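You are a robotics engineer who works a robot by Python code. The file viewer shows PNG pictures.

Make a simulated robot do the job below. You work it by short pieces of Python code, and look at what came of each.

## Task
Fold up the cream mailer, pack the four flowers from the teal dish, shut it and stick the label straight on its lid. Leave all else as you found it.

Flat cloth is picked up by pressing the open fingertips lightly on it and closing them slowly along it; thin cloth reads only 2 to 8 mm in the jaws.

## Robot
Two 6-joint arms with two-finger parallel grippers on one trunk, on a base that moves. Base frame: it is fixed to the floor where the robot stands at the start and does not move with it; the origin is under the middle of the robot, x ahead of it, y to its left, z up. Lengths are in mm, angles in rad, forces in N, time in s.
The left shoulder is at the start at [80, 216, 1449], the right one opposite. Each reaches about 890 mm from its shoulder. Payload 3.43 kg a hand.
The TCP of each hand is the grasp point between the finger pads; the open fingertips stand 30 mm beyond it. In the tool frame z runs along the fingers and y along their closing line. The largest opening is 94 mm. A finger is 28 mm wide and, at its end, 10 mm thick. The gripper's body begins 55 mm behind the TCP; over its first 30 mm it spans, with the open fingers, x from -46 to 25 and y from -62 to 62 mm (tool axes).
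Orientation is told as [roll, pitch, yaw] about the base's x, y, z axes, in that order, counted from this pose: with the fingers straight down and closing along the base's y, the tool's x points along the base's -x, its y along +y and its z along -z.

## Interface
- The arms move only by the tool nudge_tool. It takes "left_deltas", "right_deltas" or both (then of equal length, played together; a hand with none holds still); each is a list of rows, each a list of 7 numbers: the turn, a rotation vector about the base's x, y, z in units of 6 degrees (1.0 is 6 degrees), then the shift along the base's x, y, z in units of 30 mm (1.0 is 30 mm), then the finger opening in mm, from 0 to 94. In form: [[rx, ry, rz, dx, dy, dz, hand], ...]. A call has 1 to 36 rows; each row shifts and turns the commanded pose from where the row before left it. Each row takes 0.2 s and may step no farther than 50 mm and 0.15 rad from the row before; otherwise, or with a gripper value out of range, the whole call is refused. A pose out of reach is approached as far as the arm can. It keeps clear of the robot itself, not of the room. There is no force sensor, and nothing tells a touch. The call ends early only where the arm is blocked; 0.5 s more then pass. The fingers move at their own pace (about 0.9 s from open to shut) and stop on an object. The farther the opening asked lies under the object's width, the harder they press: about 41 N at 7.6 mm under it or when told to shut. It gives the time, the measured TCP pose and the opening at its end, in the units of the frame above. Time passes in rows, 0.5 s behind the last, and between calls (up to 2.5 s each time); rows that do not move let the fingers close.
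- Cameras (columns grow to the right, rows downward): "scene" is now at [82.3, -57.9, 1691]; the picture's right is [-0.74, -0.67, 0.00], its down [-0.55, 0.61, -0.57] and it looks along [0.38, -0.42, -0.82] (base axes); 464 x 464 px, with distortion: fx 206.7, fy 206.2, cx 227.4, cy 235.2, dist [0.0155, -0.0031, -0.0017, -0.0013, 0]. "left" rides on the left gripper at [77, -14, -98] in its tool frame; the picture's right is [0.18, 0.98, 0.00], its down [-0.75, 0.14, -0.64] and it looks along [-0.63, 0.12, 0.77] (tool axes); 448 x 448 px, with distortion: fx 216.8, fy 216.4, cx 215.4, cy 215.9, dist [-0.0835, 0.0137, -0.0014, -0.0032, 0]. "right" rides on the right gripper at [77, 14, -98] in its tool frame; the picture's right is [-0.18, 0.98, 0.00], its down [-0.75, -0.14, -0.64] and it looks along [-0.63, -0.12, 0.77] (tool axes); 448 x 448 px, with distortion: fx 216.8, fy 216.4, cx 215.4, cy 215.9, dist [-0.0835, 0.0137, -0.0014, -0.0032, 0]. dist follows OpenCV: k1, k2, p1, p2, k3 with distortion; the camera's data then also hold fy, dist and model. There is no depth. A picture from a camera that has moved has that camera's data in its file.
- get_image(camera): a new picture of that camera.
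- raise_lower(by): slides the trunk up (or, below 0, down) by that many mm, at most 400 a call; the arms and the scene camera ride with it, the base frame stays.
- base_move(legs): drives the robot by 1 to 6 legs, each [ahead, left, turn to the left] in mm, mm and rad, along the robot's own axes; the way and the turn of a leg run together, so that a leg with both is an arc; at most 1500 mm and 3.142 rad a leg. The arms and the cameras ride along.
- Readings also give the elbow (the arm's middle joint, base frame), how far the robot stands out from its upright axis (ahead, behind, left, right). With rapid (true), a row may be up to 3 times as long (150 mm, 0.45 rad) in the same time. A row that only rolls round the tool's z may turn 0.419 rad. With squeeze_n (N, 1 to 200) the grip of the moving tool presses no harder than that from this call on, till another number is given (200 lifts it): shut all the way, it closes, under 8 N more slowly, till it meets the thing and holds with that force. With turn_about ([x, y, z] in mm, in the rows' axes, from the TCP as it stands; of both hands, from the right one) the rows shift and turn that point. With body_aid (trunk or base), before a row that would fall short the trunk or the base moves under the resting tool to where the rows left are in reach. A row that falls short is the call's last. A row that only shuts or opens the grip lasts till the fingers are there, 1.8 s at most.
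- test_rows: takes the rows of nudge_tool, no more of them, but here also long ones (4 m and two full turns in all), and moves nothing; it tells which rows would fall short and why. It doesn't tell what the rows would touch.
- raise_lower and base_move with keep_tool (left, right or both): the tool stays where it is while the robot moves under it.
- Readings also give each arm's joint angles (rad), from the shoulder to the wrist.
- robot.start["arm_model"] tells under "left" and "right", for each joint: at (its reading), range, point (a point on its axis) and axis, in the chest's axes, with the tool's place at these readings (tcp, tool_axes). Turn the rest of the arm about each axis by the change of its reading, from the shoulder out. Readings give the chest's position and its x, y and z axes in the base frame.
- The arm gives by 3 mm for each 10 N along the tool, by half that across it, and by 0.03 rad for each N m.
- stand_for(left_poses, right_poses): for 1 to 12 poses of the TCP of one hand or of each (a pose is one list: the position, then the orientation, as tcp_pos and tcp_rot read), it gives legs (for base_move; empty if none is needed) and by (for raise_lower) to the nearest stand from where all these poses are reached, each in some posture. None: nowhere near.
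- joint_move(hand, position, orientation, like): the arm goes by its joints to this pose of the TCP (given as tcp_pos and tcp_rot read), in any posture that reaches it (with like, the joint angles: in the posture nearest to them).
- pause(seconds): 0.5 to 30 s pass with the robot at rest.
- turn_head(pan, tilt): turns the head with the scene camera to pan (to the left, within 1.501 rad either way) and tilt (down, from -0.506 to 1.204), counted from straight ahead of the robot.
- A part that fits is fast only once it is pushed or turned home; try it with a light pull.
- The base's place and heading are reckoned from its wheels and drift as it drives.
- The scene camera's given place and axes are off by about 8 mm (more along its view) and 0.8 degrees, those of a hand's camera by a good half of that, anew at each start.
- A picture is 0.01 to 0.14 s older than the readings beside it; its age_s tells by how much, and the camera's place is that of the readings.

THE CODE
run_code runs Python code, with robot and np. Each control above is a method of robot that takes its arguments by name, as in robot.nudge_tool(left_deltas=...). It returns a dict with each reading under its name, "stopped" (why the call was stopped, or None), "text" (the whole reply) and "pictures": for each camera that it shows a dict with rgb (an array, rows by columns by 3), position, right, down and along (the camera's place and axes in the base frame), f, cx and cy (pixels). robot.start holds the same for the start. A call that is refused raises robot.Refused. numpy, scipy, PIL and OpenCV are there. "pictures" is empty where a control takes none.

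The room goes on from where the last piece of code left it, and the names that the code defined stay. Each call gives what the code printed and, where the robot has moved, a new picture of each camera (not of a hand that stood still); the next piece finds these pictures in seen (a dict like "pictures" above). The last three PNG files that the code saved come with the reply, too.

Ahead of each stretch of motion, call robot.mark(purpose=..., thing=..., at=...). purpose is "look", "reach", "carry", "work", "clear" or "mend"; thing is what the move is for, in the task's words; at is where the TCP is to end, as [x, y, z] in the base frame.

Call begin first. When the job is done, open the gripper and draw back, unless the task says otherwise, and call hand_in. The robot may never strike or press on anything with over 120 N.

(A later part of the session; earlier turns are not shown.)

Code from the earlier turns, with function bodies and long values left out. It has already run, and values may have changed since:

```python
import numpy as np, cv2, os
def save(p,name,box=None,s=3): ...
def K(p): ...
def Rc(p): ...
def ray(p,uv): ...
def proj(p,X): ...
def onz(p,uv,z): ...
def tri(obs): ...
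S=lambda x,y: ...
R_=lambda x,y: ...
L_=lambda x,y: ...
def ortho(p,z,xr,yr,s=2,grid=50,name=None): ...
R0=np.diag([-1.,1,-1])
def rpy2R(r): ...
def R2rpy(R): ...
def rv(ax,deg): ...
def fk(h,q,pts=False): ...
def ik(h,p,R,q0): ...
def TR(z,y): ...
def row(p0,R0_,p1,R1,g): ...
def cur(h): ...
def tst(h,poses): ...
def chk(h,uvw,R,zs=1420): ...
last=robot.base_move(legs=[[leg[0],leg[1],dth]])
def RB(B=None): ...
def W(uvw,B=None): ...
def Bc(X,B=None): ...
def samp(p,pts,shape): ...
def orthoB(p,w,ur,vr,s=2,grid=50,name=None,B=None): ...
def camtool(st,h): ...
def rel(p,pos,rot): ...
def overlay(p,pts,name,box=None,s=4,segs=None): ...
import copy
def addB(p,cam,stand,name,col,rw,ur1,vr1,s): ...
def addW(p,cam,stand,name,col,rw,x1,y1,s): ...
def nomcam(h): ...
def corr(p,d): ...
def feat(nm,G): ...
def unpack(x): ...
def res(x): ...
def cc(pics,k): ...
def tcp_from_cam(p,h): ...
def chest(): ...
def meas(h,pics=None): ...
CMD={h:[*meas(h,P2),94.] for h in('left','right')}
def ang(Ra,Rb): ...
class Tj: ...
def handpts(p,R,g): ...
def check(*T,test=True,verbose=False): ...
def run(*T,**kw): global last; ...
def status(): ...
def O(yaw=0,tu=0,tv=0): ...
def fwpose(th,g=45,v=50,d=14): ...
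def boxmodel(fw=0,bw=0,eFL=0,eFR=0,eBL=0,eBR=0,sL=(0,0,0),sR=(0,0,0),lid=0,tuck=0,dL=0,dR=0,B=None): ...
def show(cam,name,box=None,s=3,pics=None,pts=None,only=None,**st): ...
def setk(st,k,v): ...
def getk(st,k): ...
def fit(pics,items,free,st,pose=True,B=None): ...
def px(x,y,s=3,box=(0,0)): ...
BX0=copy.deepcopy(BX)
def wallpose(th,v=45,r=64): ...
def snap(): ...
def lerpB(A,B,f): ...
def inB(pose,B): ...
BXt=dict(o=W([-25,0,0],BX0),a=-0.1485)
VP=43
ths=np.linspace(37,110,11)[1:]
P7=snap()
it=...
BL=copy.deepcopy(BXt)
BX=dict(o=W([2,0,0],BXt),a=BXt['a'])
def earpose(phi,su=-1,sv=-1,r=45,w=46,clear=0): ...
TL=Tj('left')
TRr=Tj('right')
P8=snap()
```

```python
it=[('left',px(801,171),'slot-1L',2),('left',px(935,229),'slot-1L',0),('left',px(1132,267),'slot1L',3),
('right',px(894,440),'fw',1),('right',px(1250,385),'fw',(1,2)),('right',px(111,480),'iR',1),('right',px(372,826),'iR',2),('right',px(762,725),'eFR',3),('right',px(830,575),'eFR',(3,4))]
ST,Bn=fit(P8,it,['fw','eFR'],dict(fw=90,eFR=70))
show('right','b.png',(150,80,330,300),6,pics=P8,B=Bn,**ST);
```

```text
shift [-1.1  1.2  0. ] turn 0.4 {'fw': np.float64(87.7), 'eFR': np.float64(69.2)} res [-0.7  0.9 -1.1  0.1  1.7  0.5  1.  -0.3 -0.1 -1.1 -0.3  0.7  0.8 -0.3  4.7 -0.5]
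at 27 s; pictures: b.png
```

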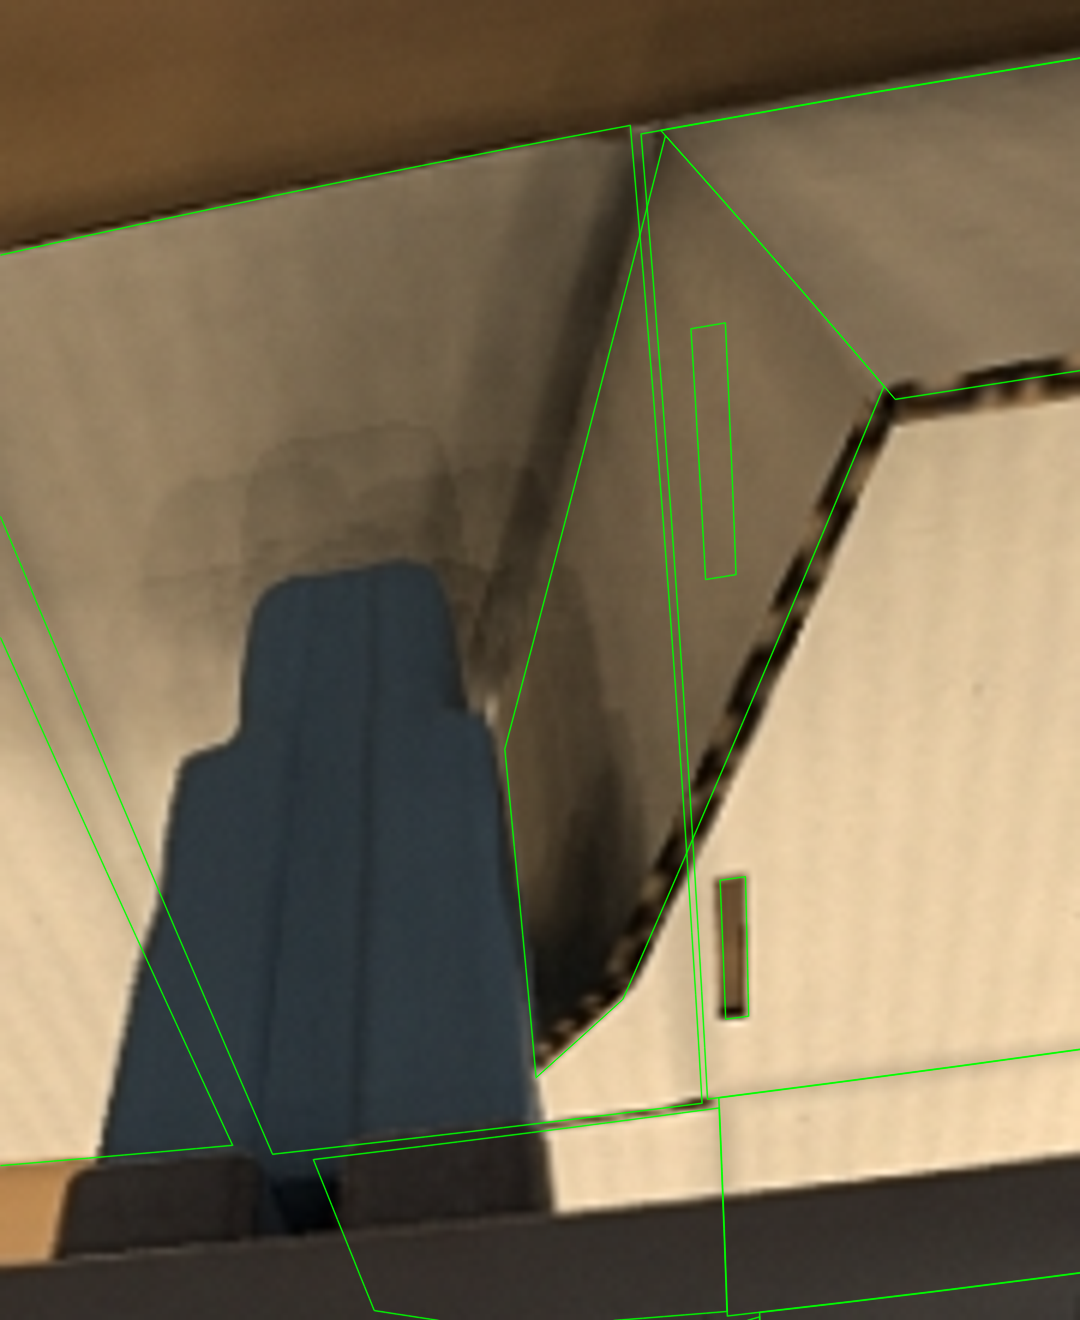

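```python
BX=Bn
TRr=Tj('right')
for ph in (85,102,118,130,135,135): TRr.to(earpose(ph),n=1)
TRr.via([(earpose(95,clear=5),None),([-28,-190,65],None)],v=22)
check(TRr,test=False)
robot.mark(purpose='work',thing='cream mailer right front ear',at=W(TRr.p).tolist())
run(TRr)
P9=snap();show('right','b.png',pics=P9,fw=88,eFR=90);
```

```text
rows 11
right ik err 0.0 maxdq 0.05 q6 -1.64..-1.58 q7 0.01..0.25 elbow min 1.53 step 19 0.000  minv(wrist/elbow) -192 low 16.0
hand gap 39 at row 5
t 29.9 chest z 1448.5
left at [-82.4  42.3  68.9] dev [-0.6 -0.1  2.4] rot dev [-0.002  0.     0.002] open 6.7
right at [ -30.2 -191.3   65.6] dev [-2.2 -1.3  0.6] rot dev [ 0.002 -0.002 -0.001] open 0.0
at 30 s; pictures: scene, right, b.png
```

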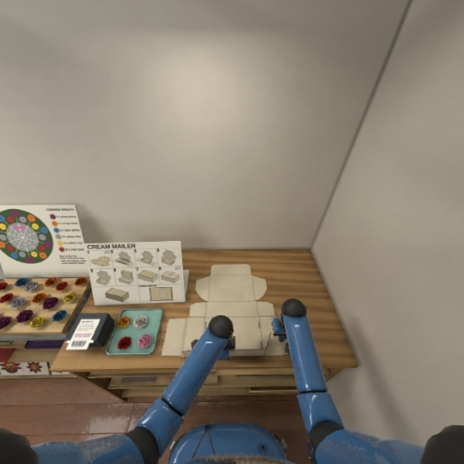

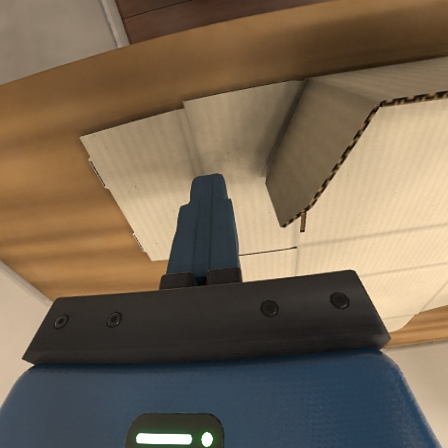

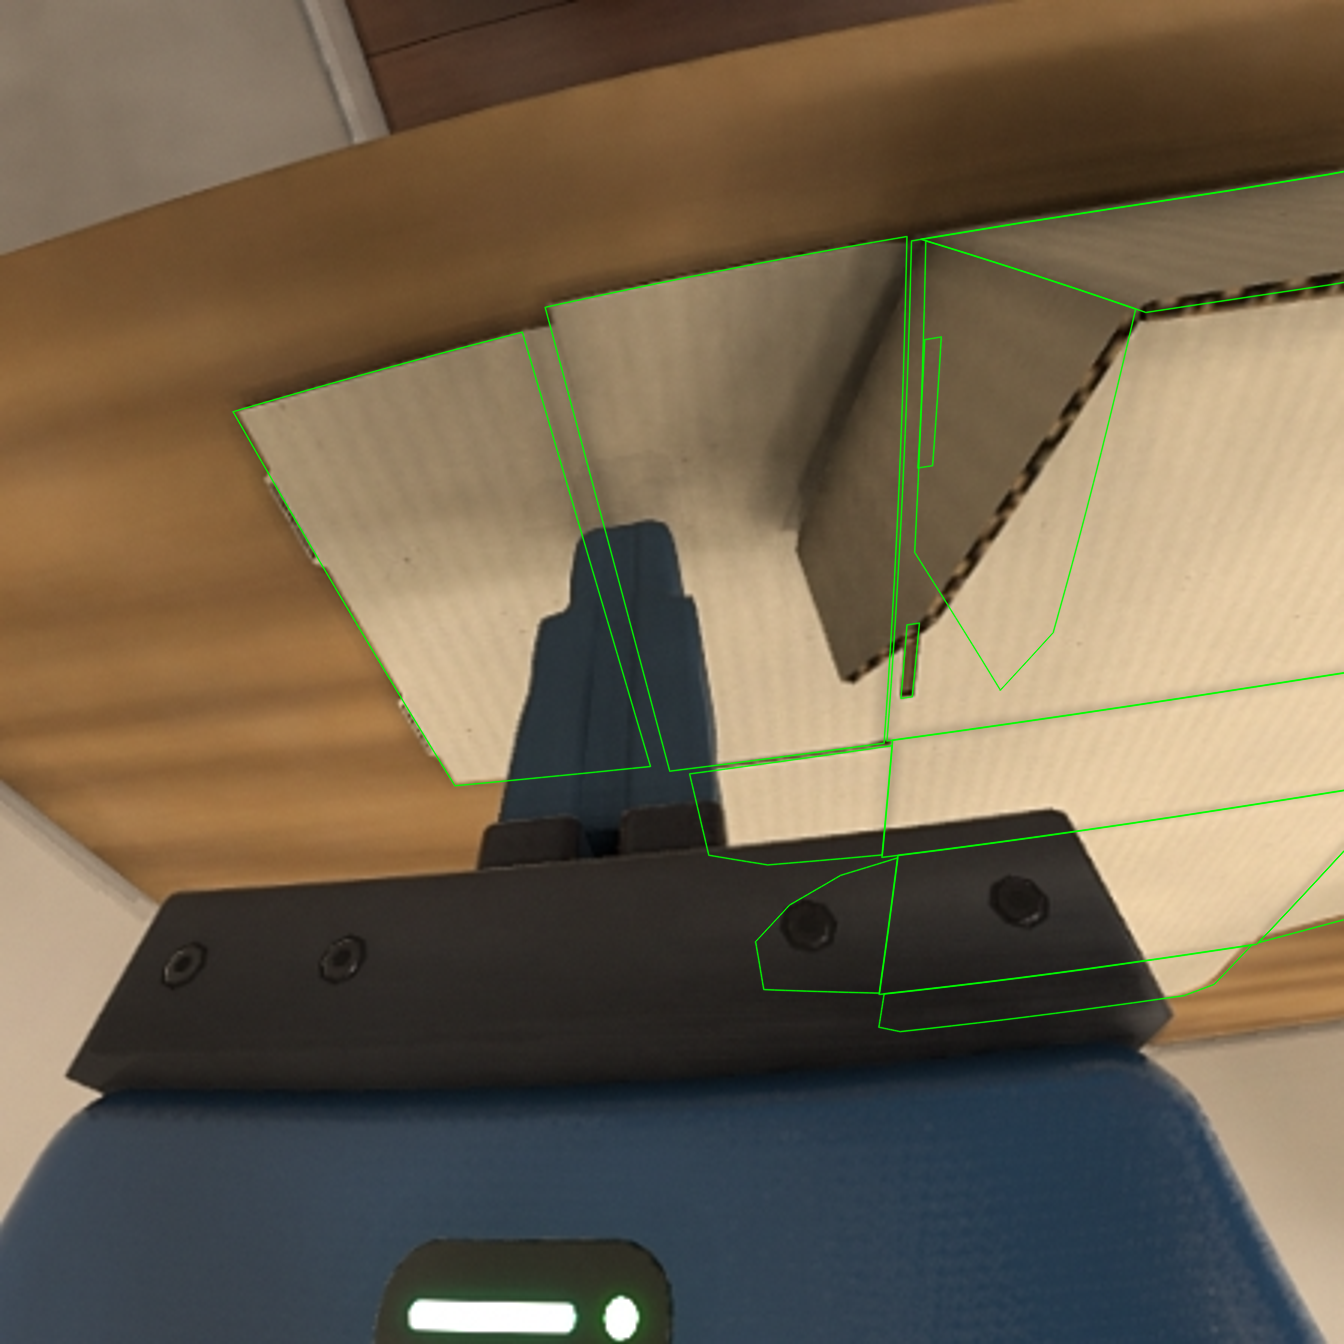

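```python
it=[('right',px(1140,311),'fw',1),('right',px(236,413),'iR',1),('right',px(455,784),'iR',2),('right',px(849,680),'eFR',2),('right',px(797,549),'eFR',1),('right',px(1030,470),'eFR',(3,4)),('right',px(886,743),'base',3)]
ST,Bn=fit(P9,it,['fw','eFR'],dict(fw=90,eFR=70))
print(np.abs(seen['right']['rgb'].astype(int)-P9['right']['rgb'])[150:240,250:380].max())
```

```text
shift [-0.7 -0.2  0. ] turn 0.2 {'fw': np.float64(88.0), 'eFR': np.float64(65.6)} res [ 0.4 -0.  -1.4  0.1 -0.   0.6 -0.5  2.4  0.5 -0.3 -0.1  0.2 -1. ]
17
at 30 s; pictures: none, as the robot has not moved
```

```python
TRr=Tj('right')
Rt=O(0,0,14)
TRr.via([(earpose(66,clear=3),O(0,0,5))],v=25)
for ph in (85,105,125,143,158,168,171): TRr.to(earpose(ph,r=45,w=48)+[0,-3,0],O(0,0,min(14,5+(ph-66)/6)),n=1)
TRr.wait(4)
TRr.via([(earpose(130,r=48,clear=3),O(0,0,10)),(earpose(90,r=50,clear=6),O(0,0,5)),([-22,-190,65],O(0))],v=28)
check(TRr,test=True)
robot.mark(purpose='work',thing='cream mailer right front ear',at=W(TRr.p).tolist())
run(TRr)
P10=snap();show('right','b.png',pics=P10,fw=88,eFR=90);
```

```text
rows 18
right ik err 0.0 maxdq 0.07 q6 -1.64..-1.53 q7 0.00..0.17 elbow min 1.53 step 28 0.062  minv(wrist/elbow) -192 low 14.9
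hand gap 32 at row 9
every row is in reach
t 34.0 chest z 1448.5
left at [-82.5  42.5  68.9] dev [-0.7  0.1  2.4] rot dev [-0.002  0.     0.002] open 6.7
right at [ -23.3 -191.3   65.9] dev [-1.3 -1.3  0.9] rot dev [ 0.002 -0.001  0.001] open 0.0
at 34 s; pictures: scene, right, b.png
```

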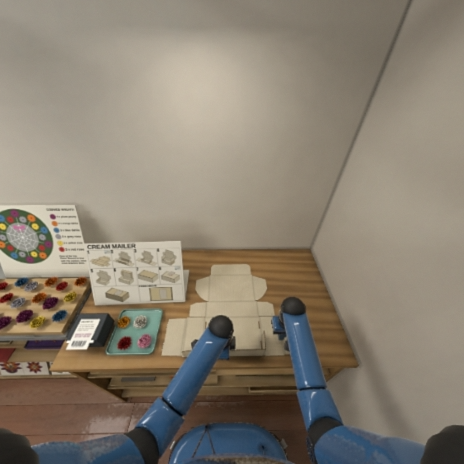

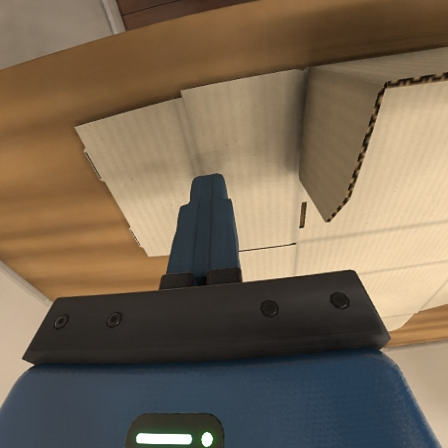

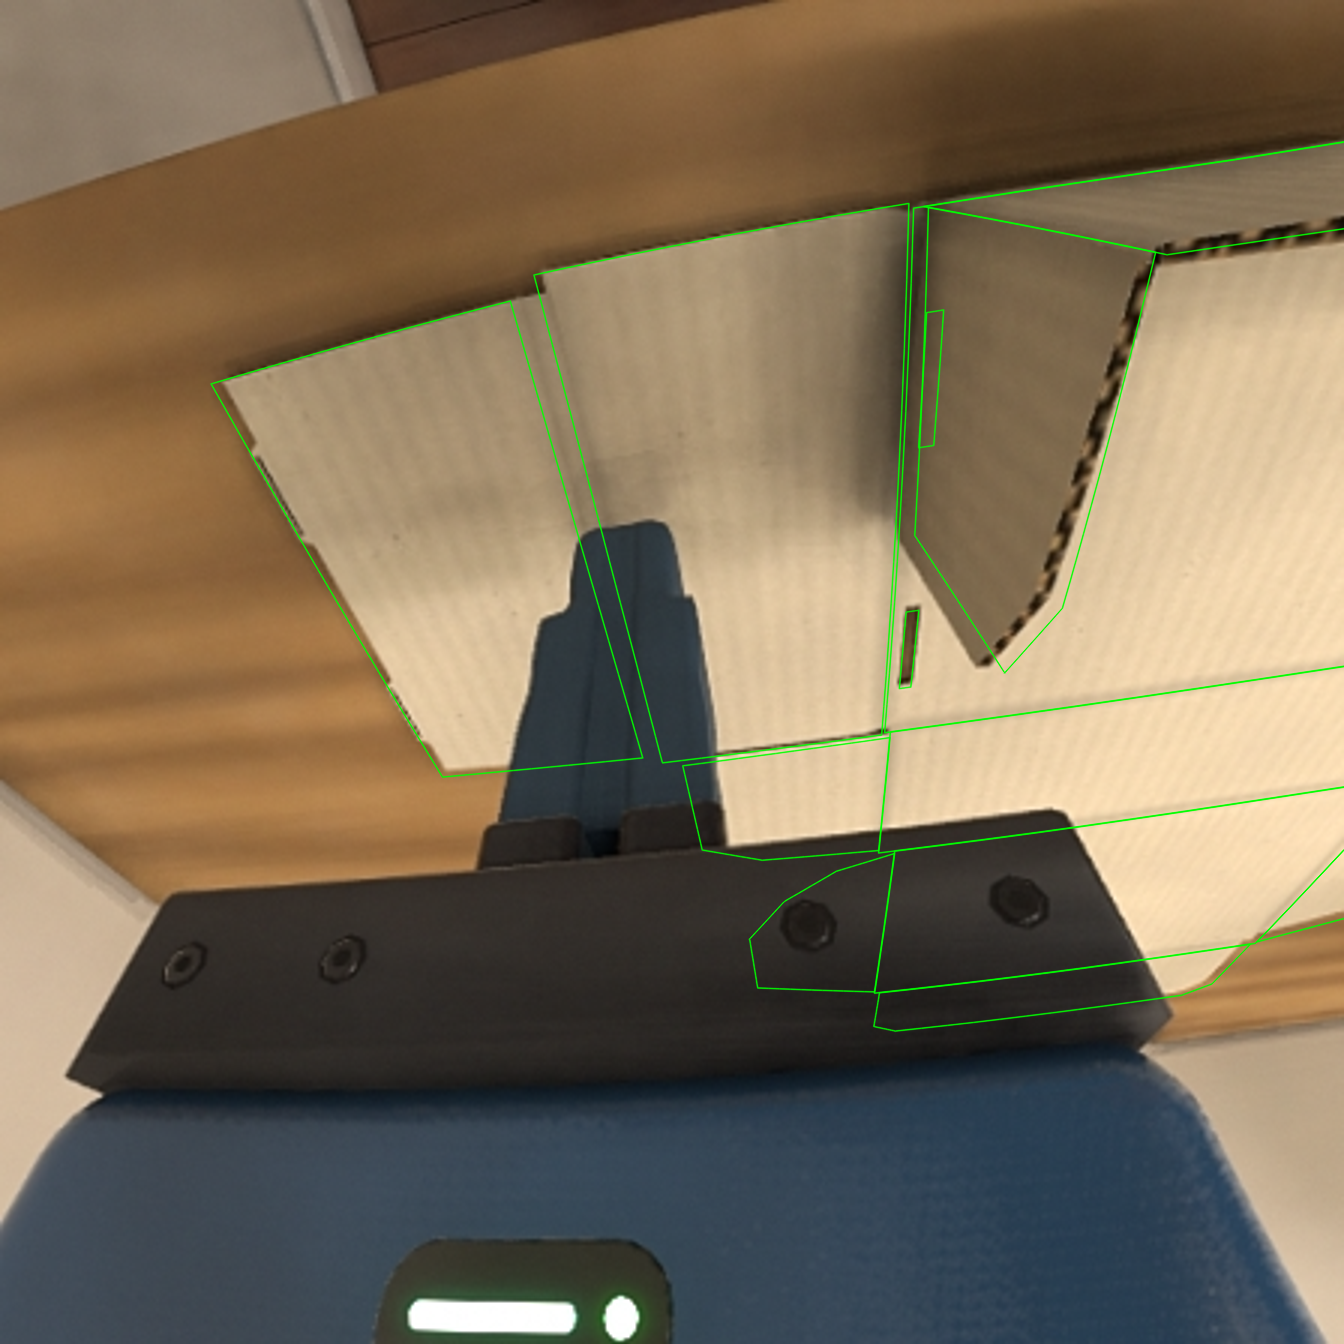

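```python
BOLD=copy.deepcopy(BX);BX=dict(o=W([-61,0,0]),a=BX['a'])
pL0=Bc(CMD['left'][0],BOLD)+[0,0,1.5];RL0=RB(BOLD).T@CMD['left'][1]
def rolled(p,R,rho,piv=(0,123,-2)):
    Rr=rv([1,0,0],-rho);return Rr@(np.array(p,float)-piv)+piv,Rr@R
def tipcorners(g=0): return np.array([[x,sg*y,30] for x in(-13.5,13.5) for sg in(1,-1) for y in(g/2,g/2+9)])
def onface(c,d,m,R,r,t=2,g=0):
    "TCP so that the fingertip's foremost edge touches the face at radius r"
    k=tipcorners(g)@R.T;h=k@m;sel=k[h<h.min()+1.0].mean(0);sel=sel-m*(sel@m-h.min())
    ax=np.cross(d,m);sel=sel-ax*((sel-30*R[:,2])@ax)
    return np.array(c,float)+r*d+t*m-sel
def flatear(phi,u=116):
    a=np.radians(phi);d=np.array([0,-np.cos(a),np.sin(a)]);m=np.array([0,-np.sin(a),-np.cos(a)]);c=np.array([u,-120,0.])
    tau=np.interp(phi,[0,60,170],[42,42,12]);R=O(0,0,tau)
    if phi<=48: return c+74.5*d+2*m-R@np.array([0,10,14.]),R
    return onface(c,d,m,R,np.interp(phi,[48,170],[58.5,52])),R
RHO=7
TL=Tj('left');TRr=Tj('right')
TL.wait(2);s0=TL.p
for i in range(1,7):
    f=i/6;TL.to(*rolled(pL0+[61*(1-f),0,0],RL0,RHO*f),n=1)
pe,Re=rolled(*flatear(0),RHO)
TRr.via([(TRr.p+[10,-20,45],O(0,0,10)),([112,-232,85],O(0,0,28)),(pe+[0,-22,-6],Re,None,22)])
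print(pe,pL0)
check(TL,TRr)
hp=handpts(pe+[0,-22,-6],Re,0);hp=np.array([rolled(x,R0,-RHO)[0] for x in hp]);print(hp[(hp[:,0]<88)&(hp[:,1]>-295)][:,2].min())
T2=copy.deepcopy(TRr)
for ph in range(0,171,17): T2.to(*flatear(ph))
check(T2,test=False)
```

```text
[ 116.    -208.355   42.426] [-81.773  42.408  67.972]
rows 8
left ik err 0.0 maxdq 0.05 q6 -1.63..-1.60 q7 -1.00..-0.98 elbow min 1.63 step 11 0.020  minv(wrist/elbow) 42 low 36.3
right ik err 0.0 maxdq 0.22 q6 -1.77..-1.52 q7 -0.44..0.00 elbow min 0.87 step 45 0.131  minv(wrist/elbow) -348 low 6.1
hand gap 124 at row 0
every row is in reach
56.24362919391226
rows 20
right ik err 0.0 maxdq 0.42 q6 -1.77..-1.28 q7 -0.68..0.14 elbow min 0.26 step 45 0.131  minv(wrist/elbow) -349 low -27.3
hand gap 56 at row 20
at 34 s; pictures: scene
```

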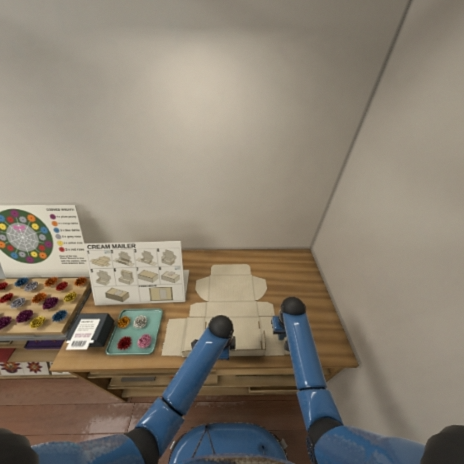

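```python
robot.mark(purpose='reach',thing='cream mailer right back ear',at=W(TRr.p).tolist())
run(TL,TRr)
_bm=boxmodel
def boxmodel(roll=0,**k):
    pl=_bm(**k);B=k.get('B')
    if roll: pl={a:W(np.array([rolled(x,R0,roll)[0] for x in Bc(b,B)]),B) for a,b in pl.items()}
    return pl
ST=dict(fw=88,eFR=87,roll=7,sL=(7,0,0),eBL=7,dL=7)
P11=snap();show('right','b.png',pics=P11,**ST);show('left','a.png',pics=P11,**ST);show('scene','c.png',(130,230,380,420),5,pics=P11,**ST);
```

```text
t 36.1 chest z 1448.5
left at [-82.4  52.1  77. ] dev [-0.7  0.5 -0.2] rot dev [ 0.022 -0.004 -0.002] open 6.7
right at [ 116.1 -230.5   38.1] dev [ 0.1 -0.2  1.7] rot dev [-0.001 -0.     0.005] open 0.0
at 36 s; pictures: scene, right, left, b.png, a.png, c.png
```

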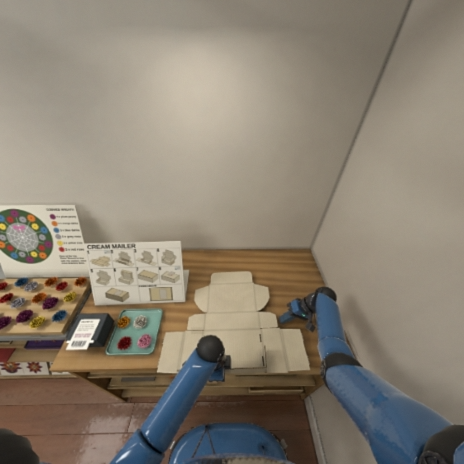

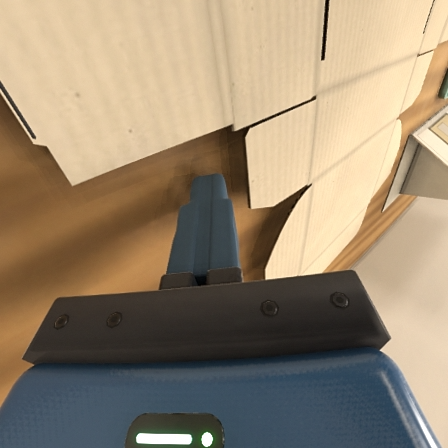

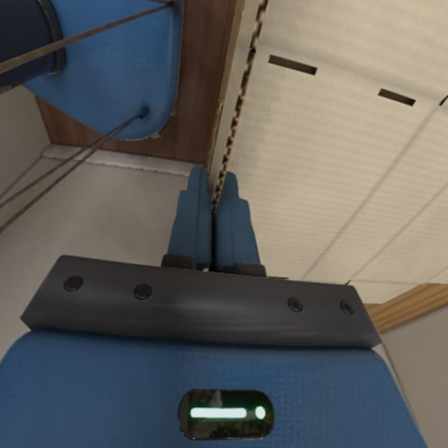

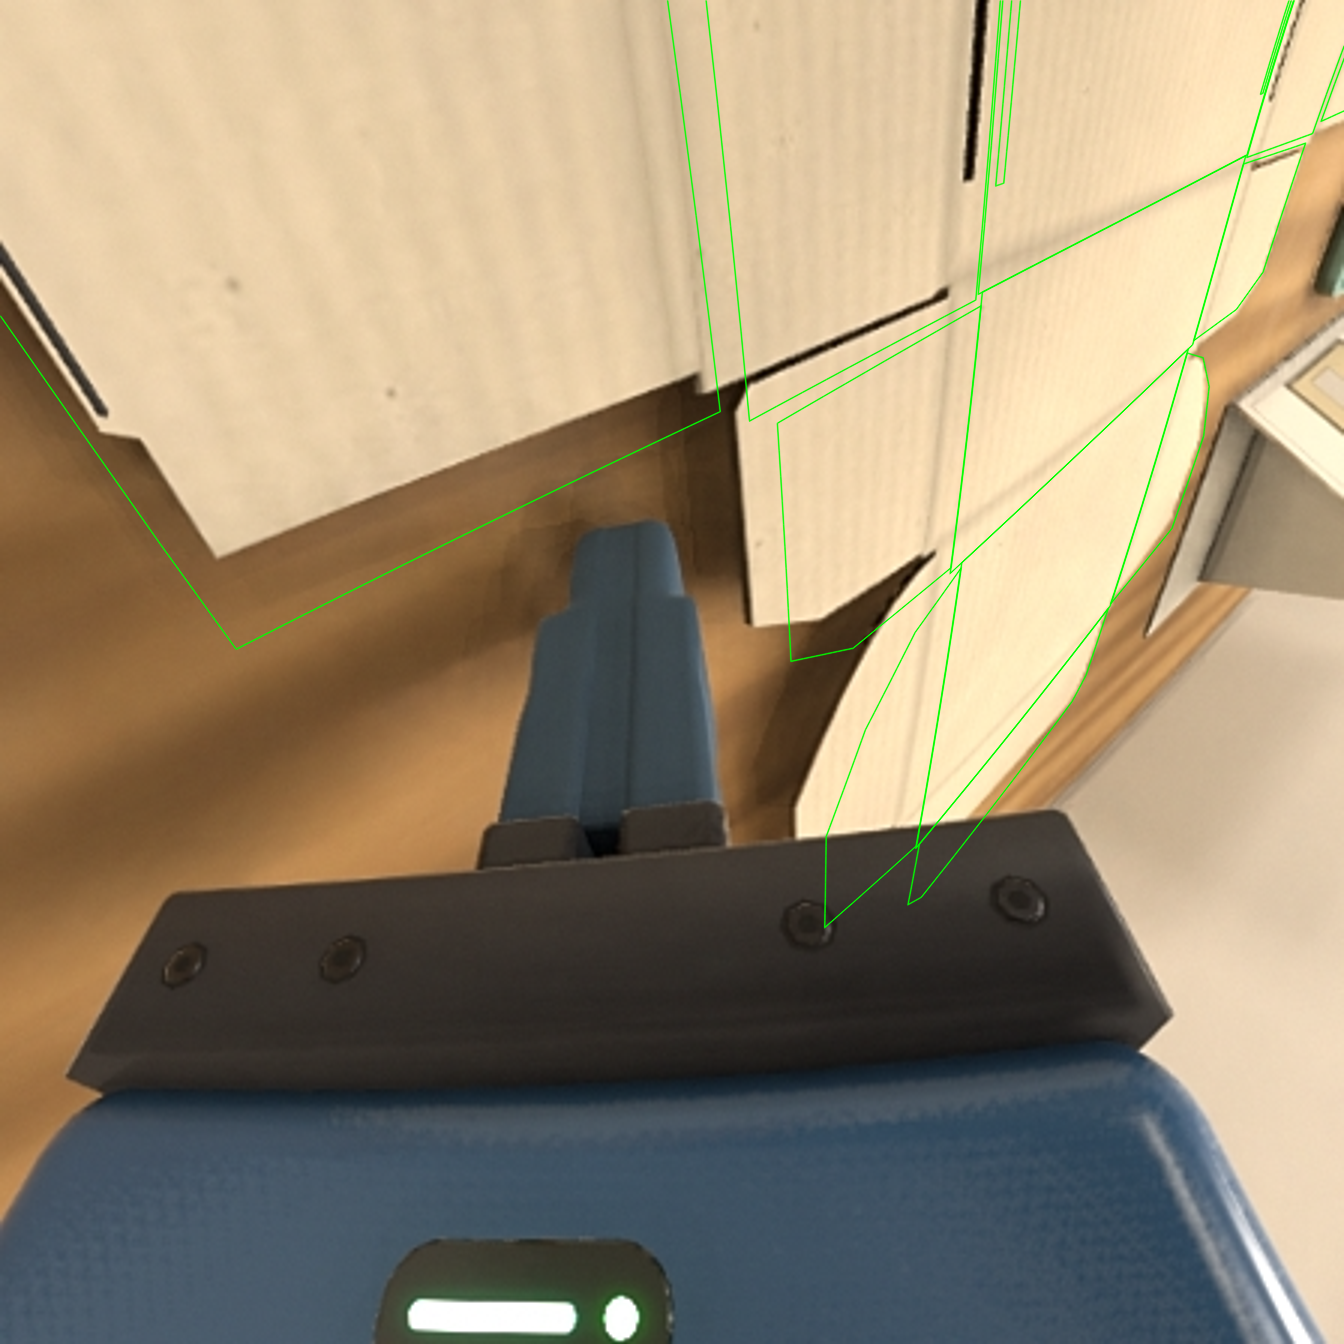

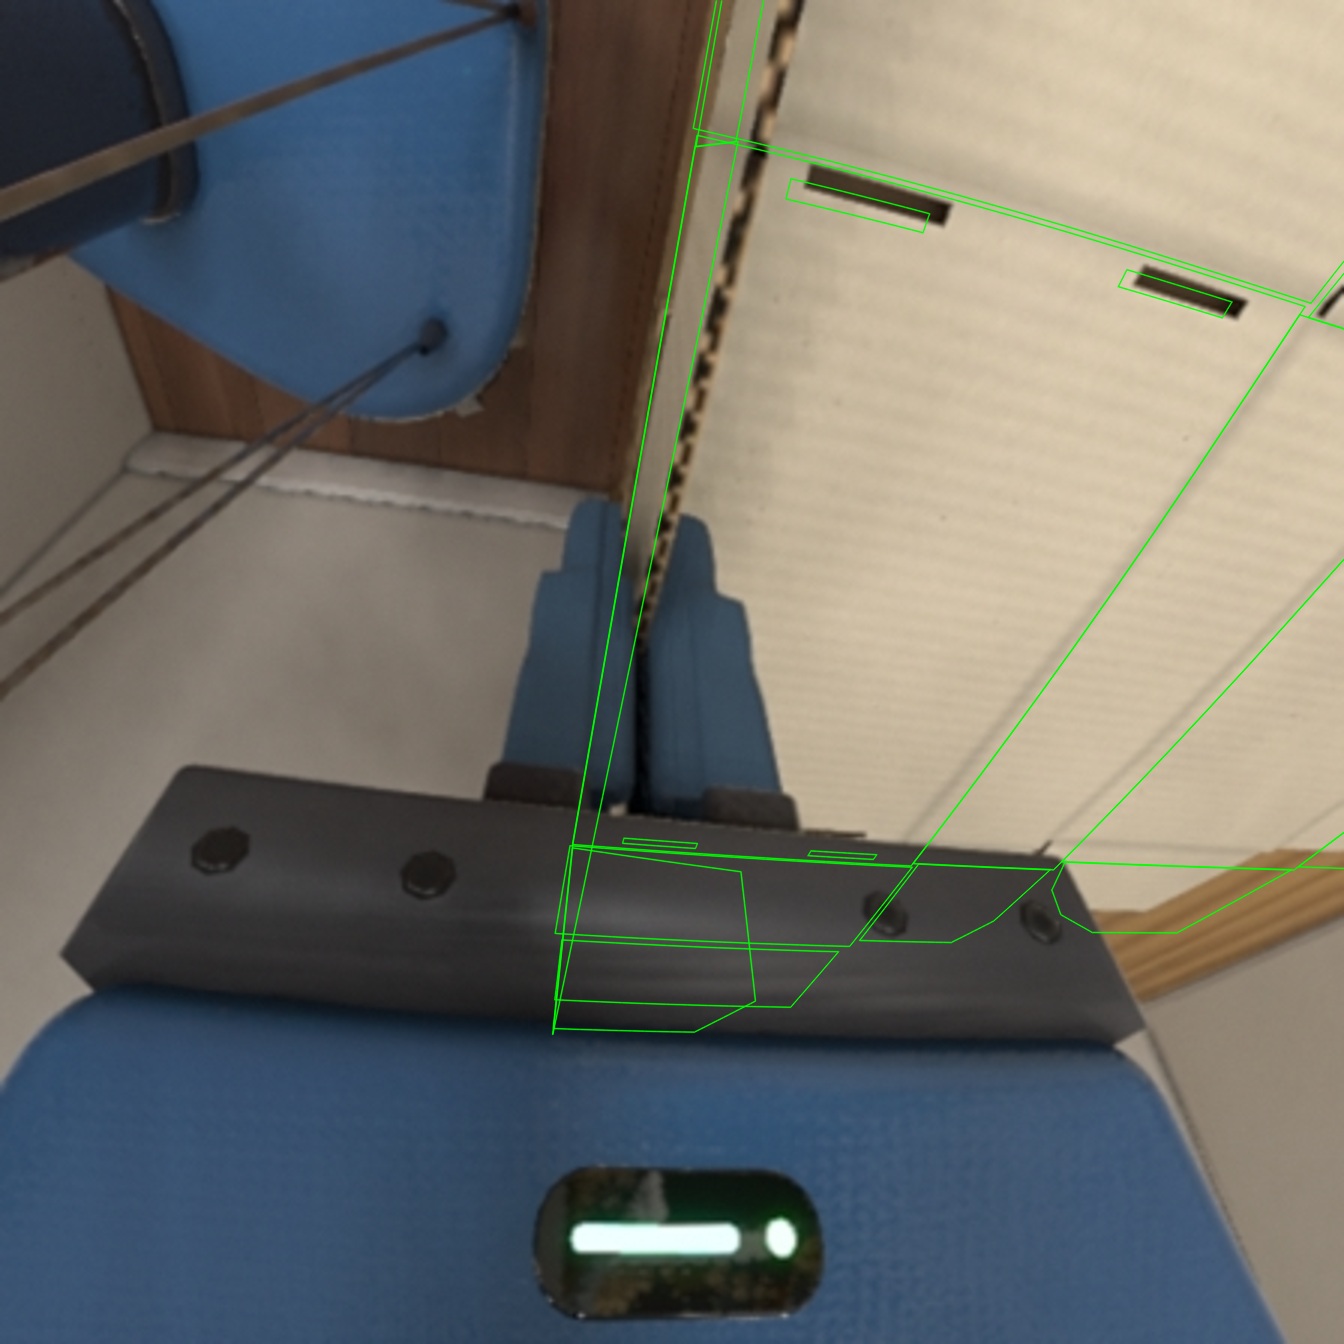

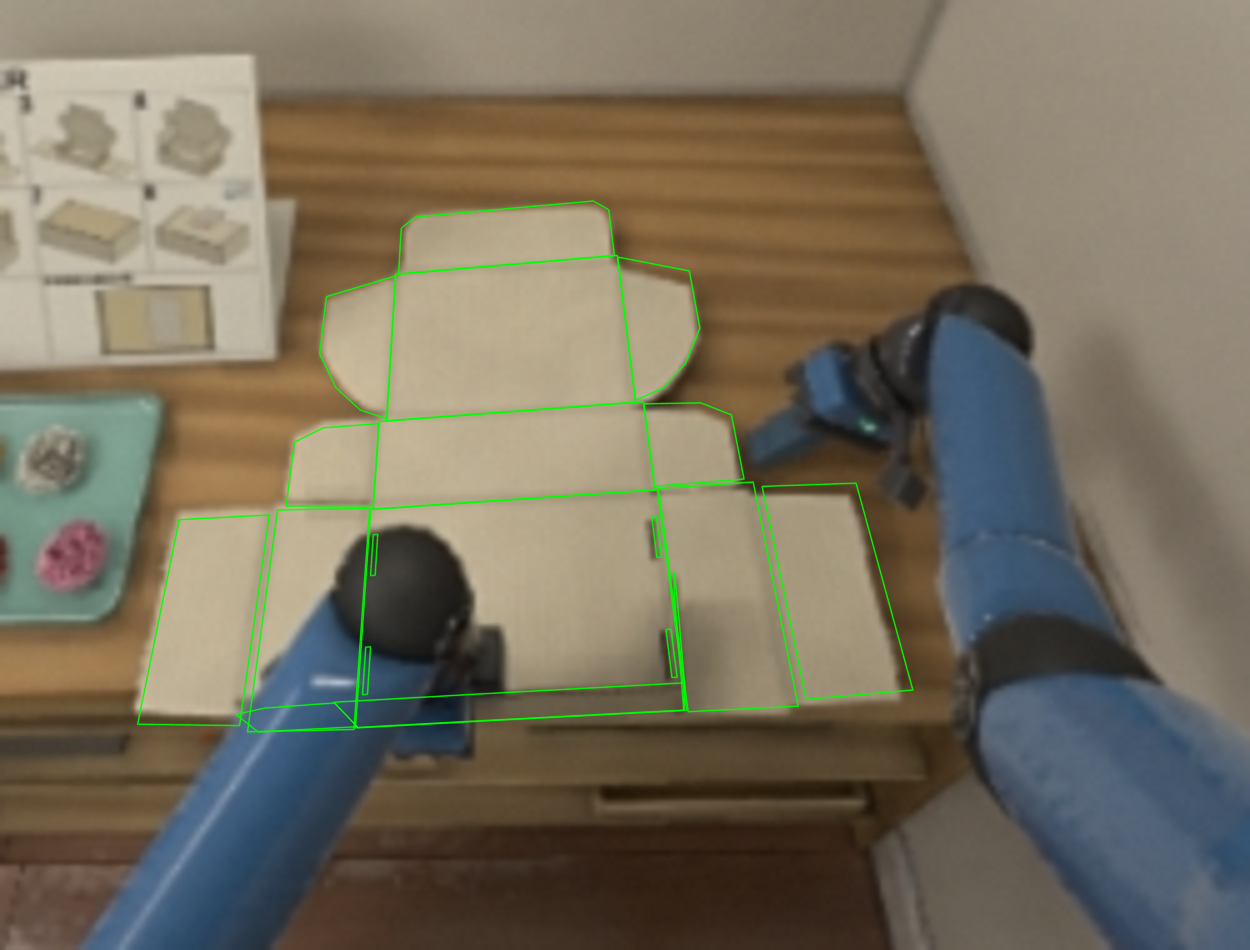

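```python
it=[('left',px(811,165),'slot-1L',2),('left',px(944,226),'slot-1L',0),('left',px(1144,265),'slot1L',3),('left',px(1238,319),'slot1L',1),
('right',px(217,557),'iR',2),('right',px(700,392),'oR',2),('right',px(752,624),'eBR',2),('right',px(737,405),'eBR',1),('right',px(935,551),'dR',0),('right',px(968,181),'slot1R',(1,2)),('right',px(947,290),'base',3),('right',px(1252,167),'base',2),('right',px(1189,352),'dL',0)]
ST,Bn=fit(P11,it,['roll','sR0','eBR'],ST)
pl=boxmodel(B=Bn,**ST);print(Bc(pl['eBR']).round(1))
show('right','b.png',pics=P11,B=Bn,**ST);
```

```text
shift [1.5 3.4 0. ] turn -0.8 {'fw': np.int64(88), 'eFR': np.int64(87), 'roll': np.float64(4.8), 'sL': array([7, 0, 0]), 'eBL': np.int64(7), 'dL': np.int64(7), 'sR': array([-2.1,  0. ,  0. ]), 'eBR': np.float64(-0.4)} res [ 0.  -1.9 -0.6 -2.9  0.3 -1.9 -0.1 -3.  -1.6  1.  -1.2  1.2  0.7  3.  -1.  -1.3  0.5  2.   0.4 -0.1 -0.6 -2.  -1.4 -1.4  2.1]
[[  81.8 -116.7   20.5]
 [  81.8 -191.    26.3]
 [ 137.7 -191.8   26.3]
 [ 151.1 -167.5   24.4]
 [ 154.8 -117.7   20.5]]
at 36 s; pictures: b.png
```

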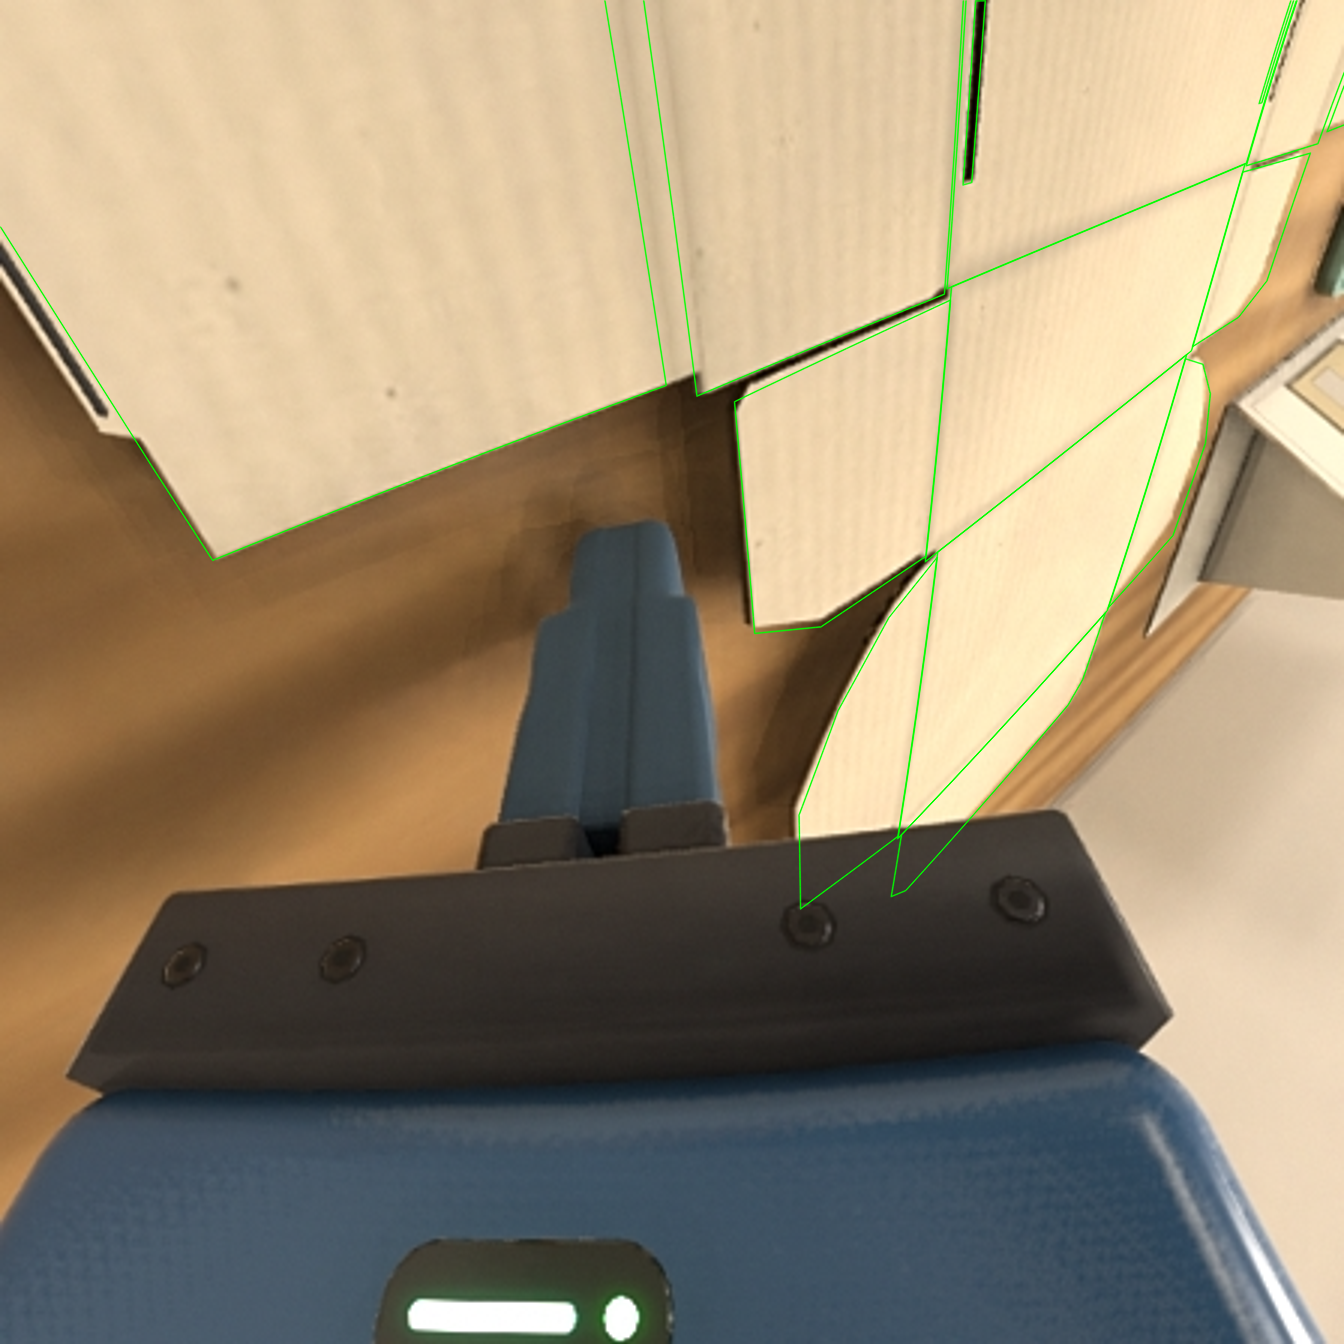

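```python
def flatear(phi,u=114):
    a=np.radians(phi);d=np.array([0,-np.cos(a),np.sin(a)]);m=np.array([0,-np.sin(a),-np.cos(a)]);c=np.array([u,-117.5,0.])
    tau=np.interp(phi,[0,60,170],[43,42,12]);R=O(0,np.interp(phi,[0,60,170],[0,0,10]),tau)
    if phi<=48: return c+74.5*d+2*m-R@np.array([0,10,18.]),R
    return onface(c,d,m,R,np.interp(phi,[48,170],[61,52])),R
TL=Tj('left');TRr=Tj('right')
p,R=rolled(*flatear(0),4.8)
TRr.to(p+[0,-10,0],R,n=1).to(p,R,n=1);TL.wait(2)
for ph,f in zip([10,24,40,58,76,94,112,130,146,160,169,172],[1,1,1,.8,.55,.3,.1,0,0,0,0,0]):
    TRr.to(*rolled(*flatear(ph),4.8*f),n=1);TL.to(*rolled(pL0-[0,0,1.0*(1-f)],RL0,RHO*f),n=1)
TRr.wait(3)
TRr.via([(flatear(135)[0]+[0,-6,8],O(12,8,12)),([114,-140,104],O(40,4,8)),([114,-128,122],O(65,0,3),90),([114,-120,112],O(90))],w=.145)
check(TL,TRr)
robot.mark(purpose='work',thing='cream mailer right back ear',at=W(TRr.p).tolist())
run(TL,TRr)
ST=dict(fw=88,eFR=87,eBR=87)
P12=snap();show('right','b.png',pics=P12,**ST);show('left','a.png',pics=P12,**ST);
```

```text
rows 29
left ik err 0.0 maxdq 0.03 q6 -1.64..-1.60 q7 -0.98..-0.90 elbow min 1.78 step 3 0.031  minv(wrist/elbow) 42 low 36.8
right ik err 0.0 maxdq 0.18 q6 -1.75..-1.30 q7 -1.41..0.19 elbow min 0.82 step 34 0.134  minv(wrist/elbow) -348 low 2.6
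hand gap 49 at row 14
every row is in reach
t 42.2 chest z 1449.4
left at [-83.   43.2  68.7] dev [-1.3  0.8  1.7] rot dev [-0.014 -0.003  0.003] open 6.7
right at [ 113.7 -119.3  112.5] dev [-0.3  0.7  0.5] rot dev [-0.     0.006  0.005] open 90.3
at 42 s; pictures: scene, right, left, b.png, a.png
```

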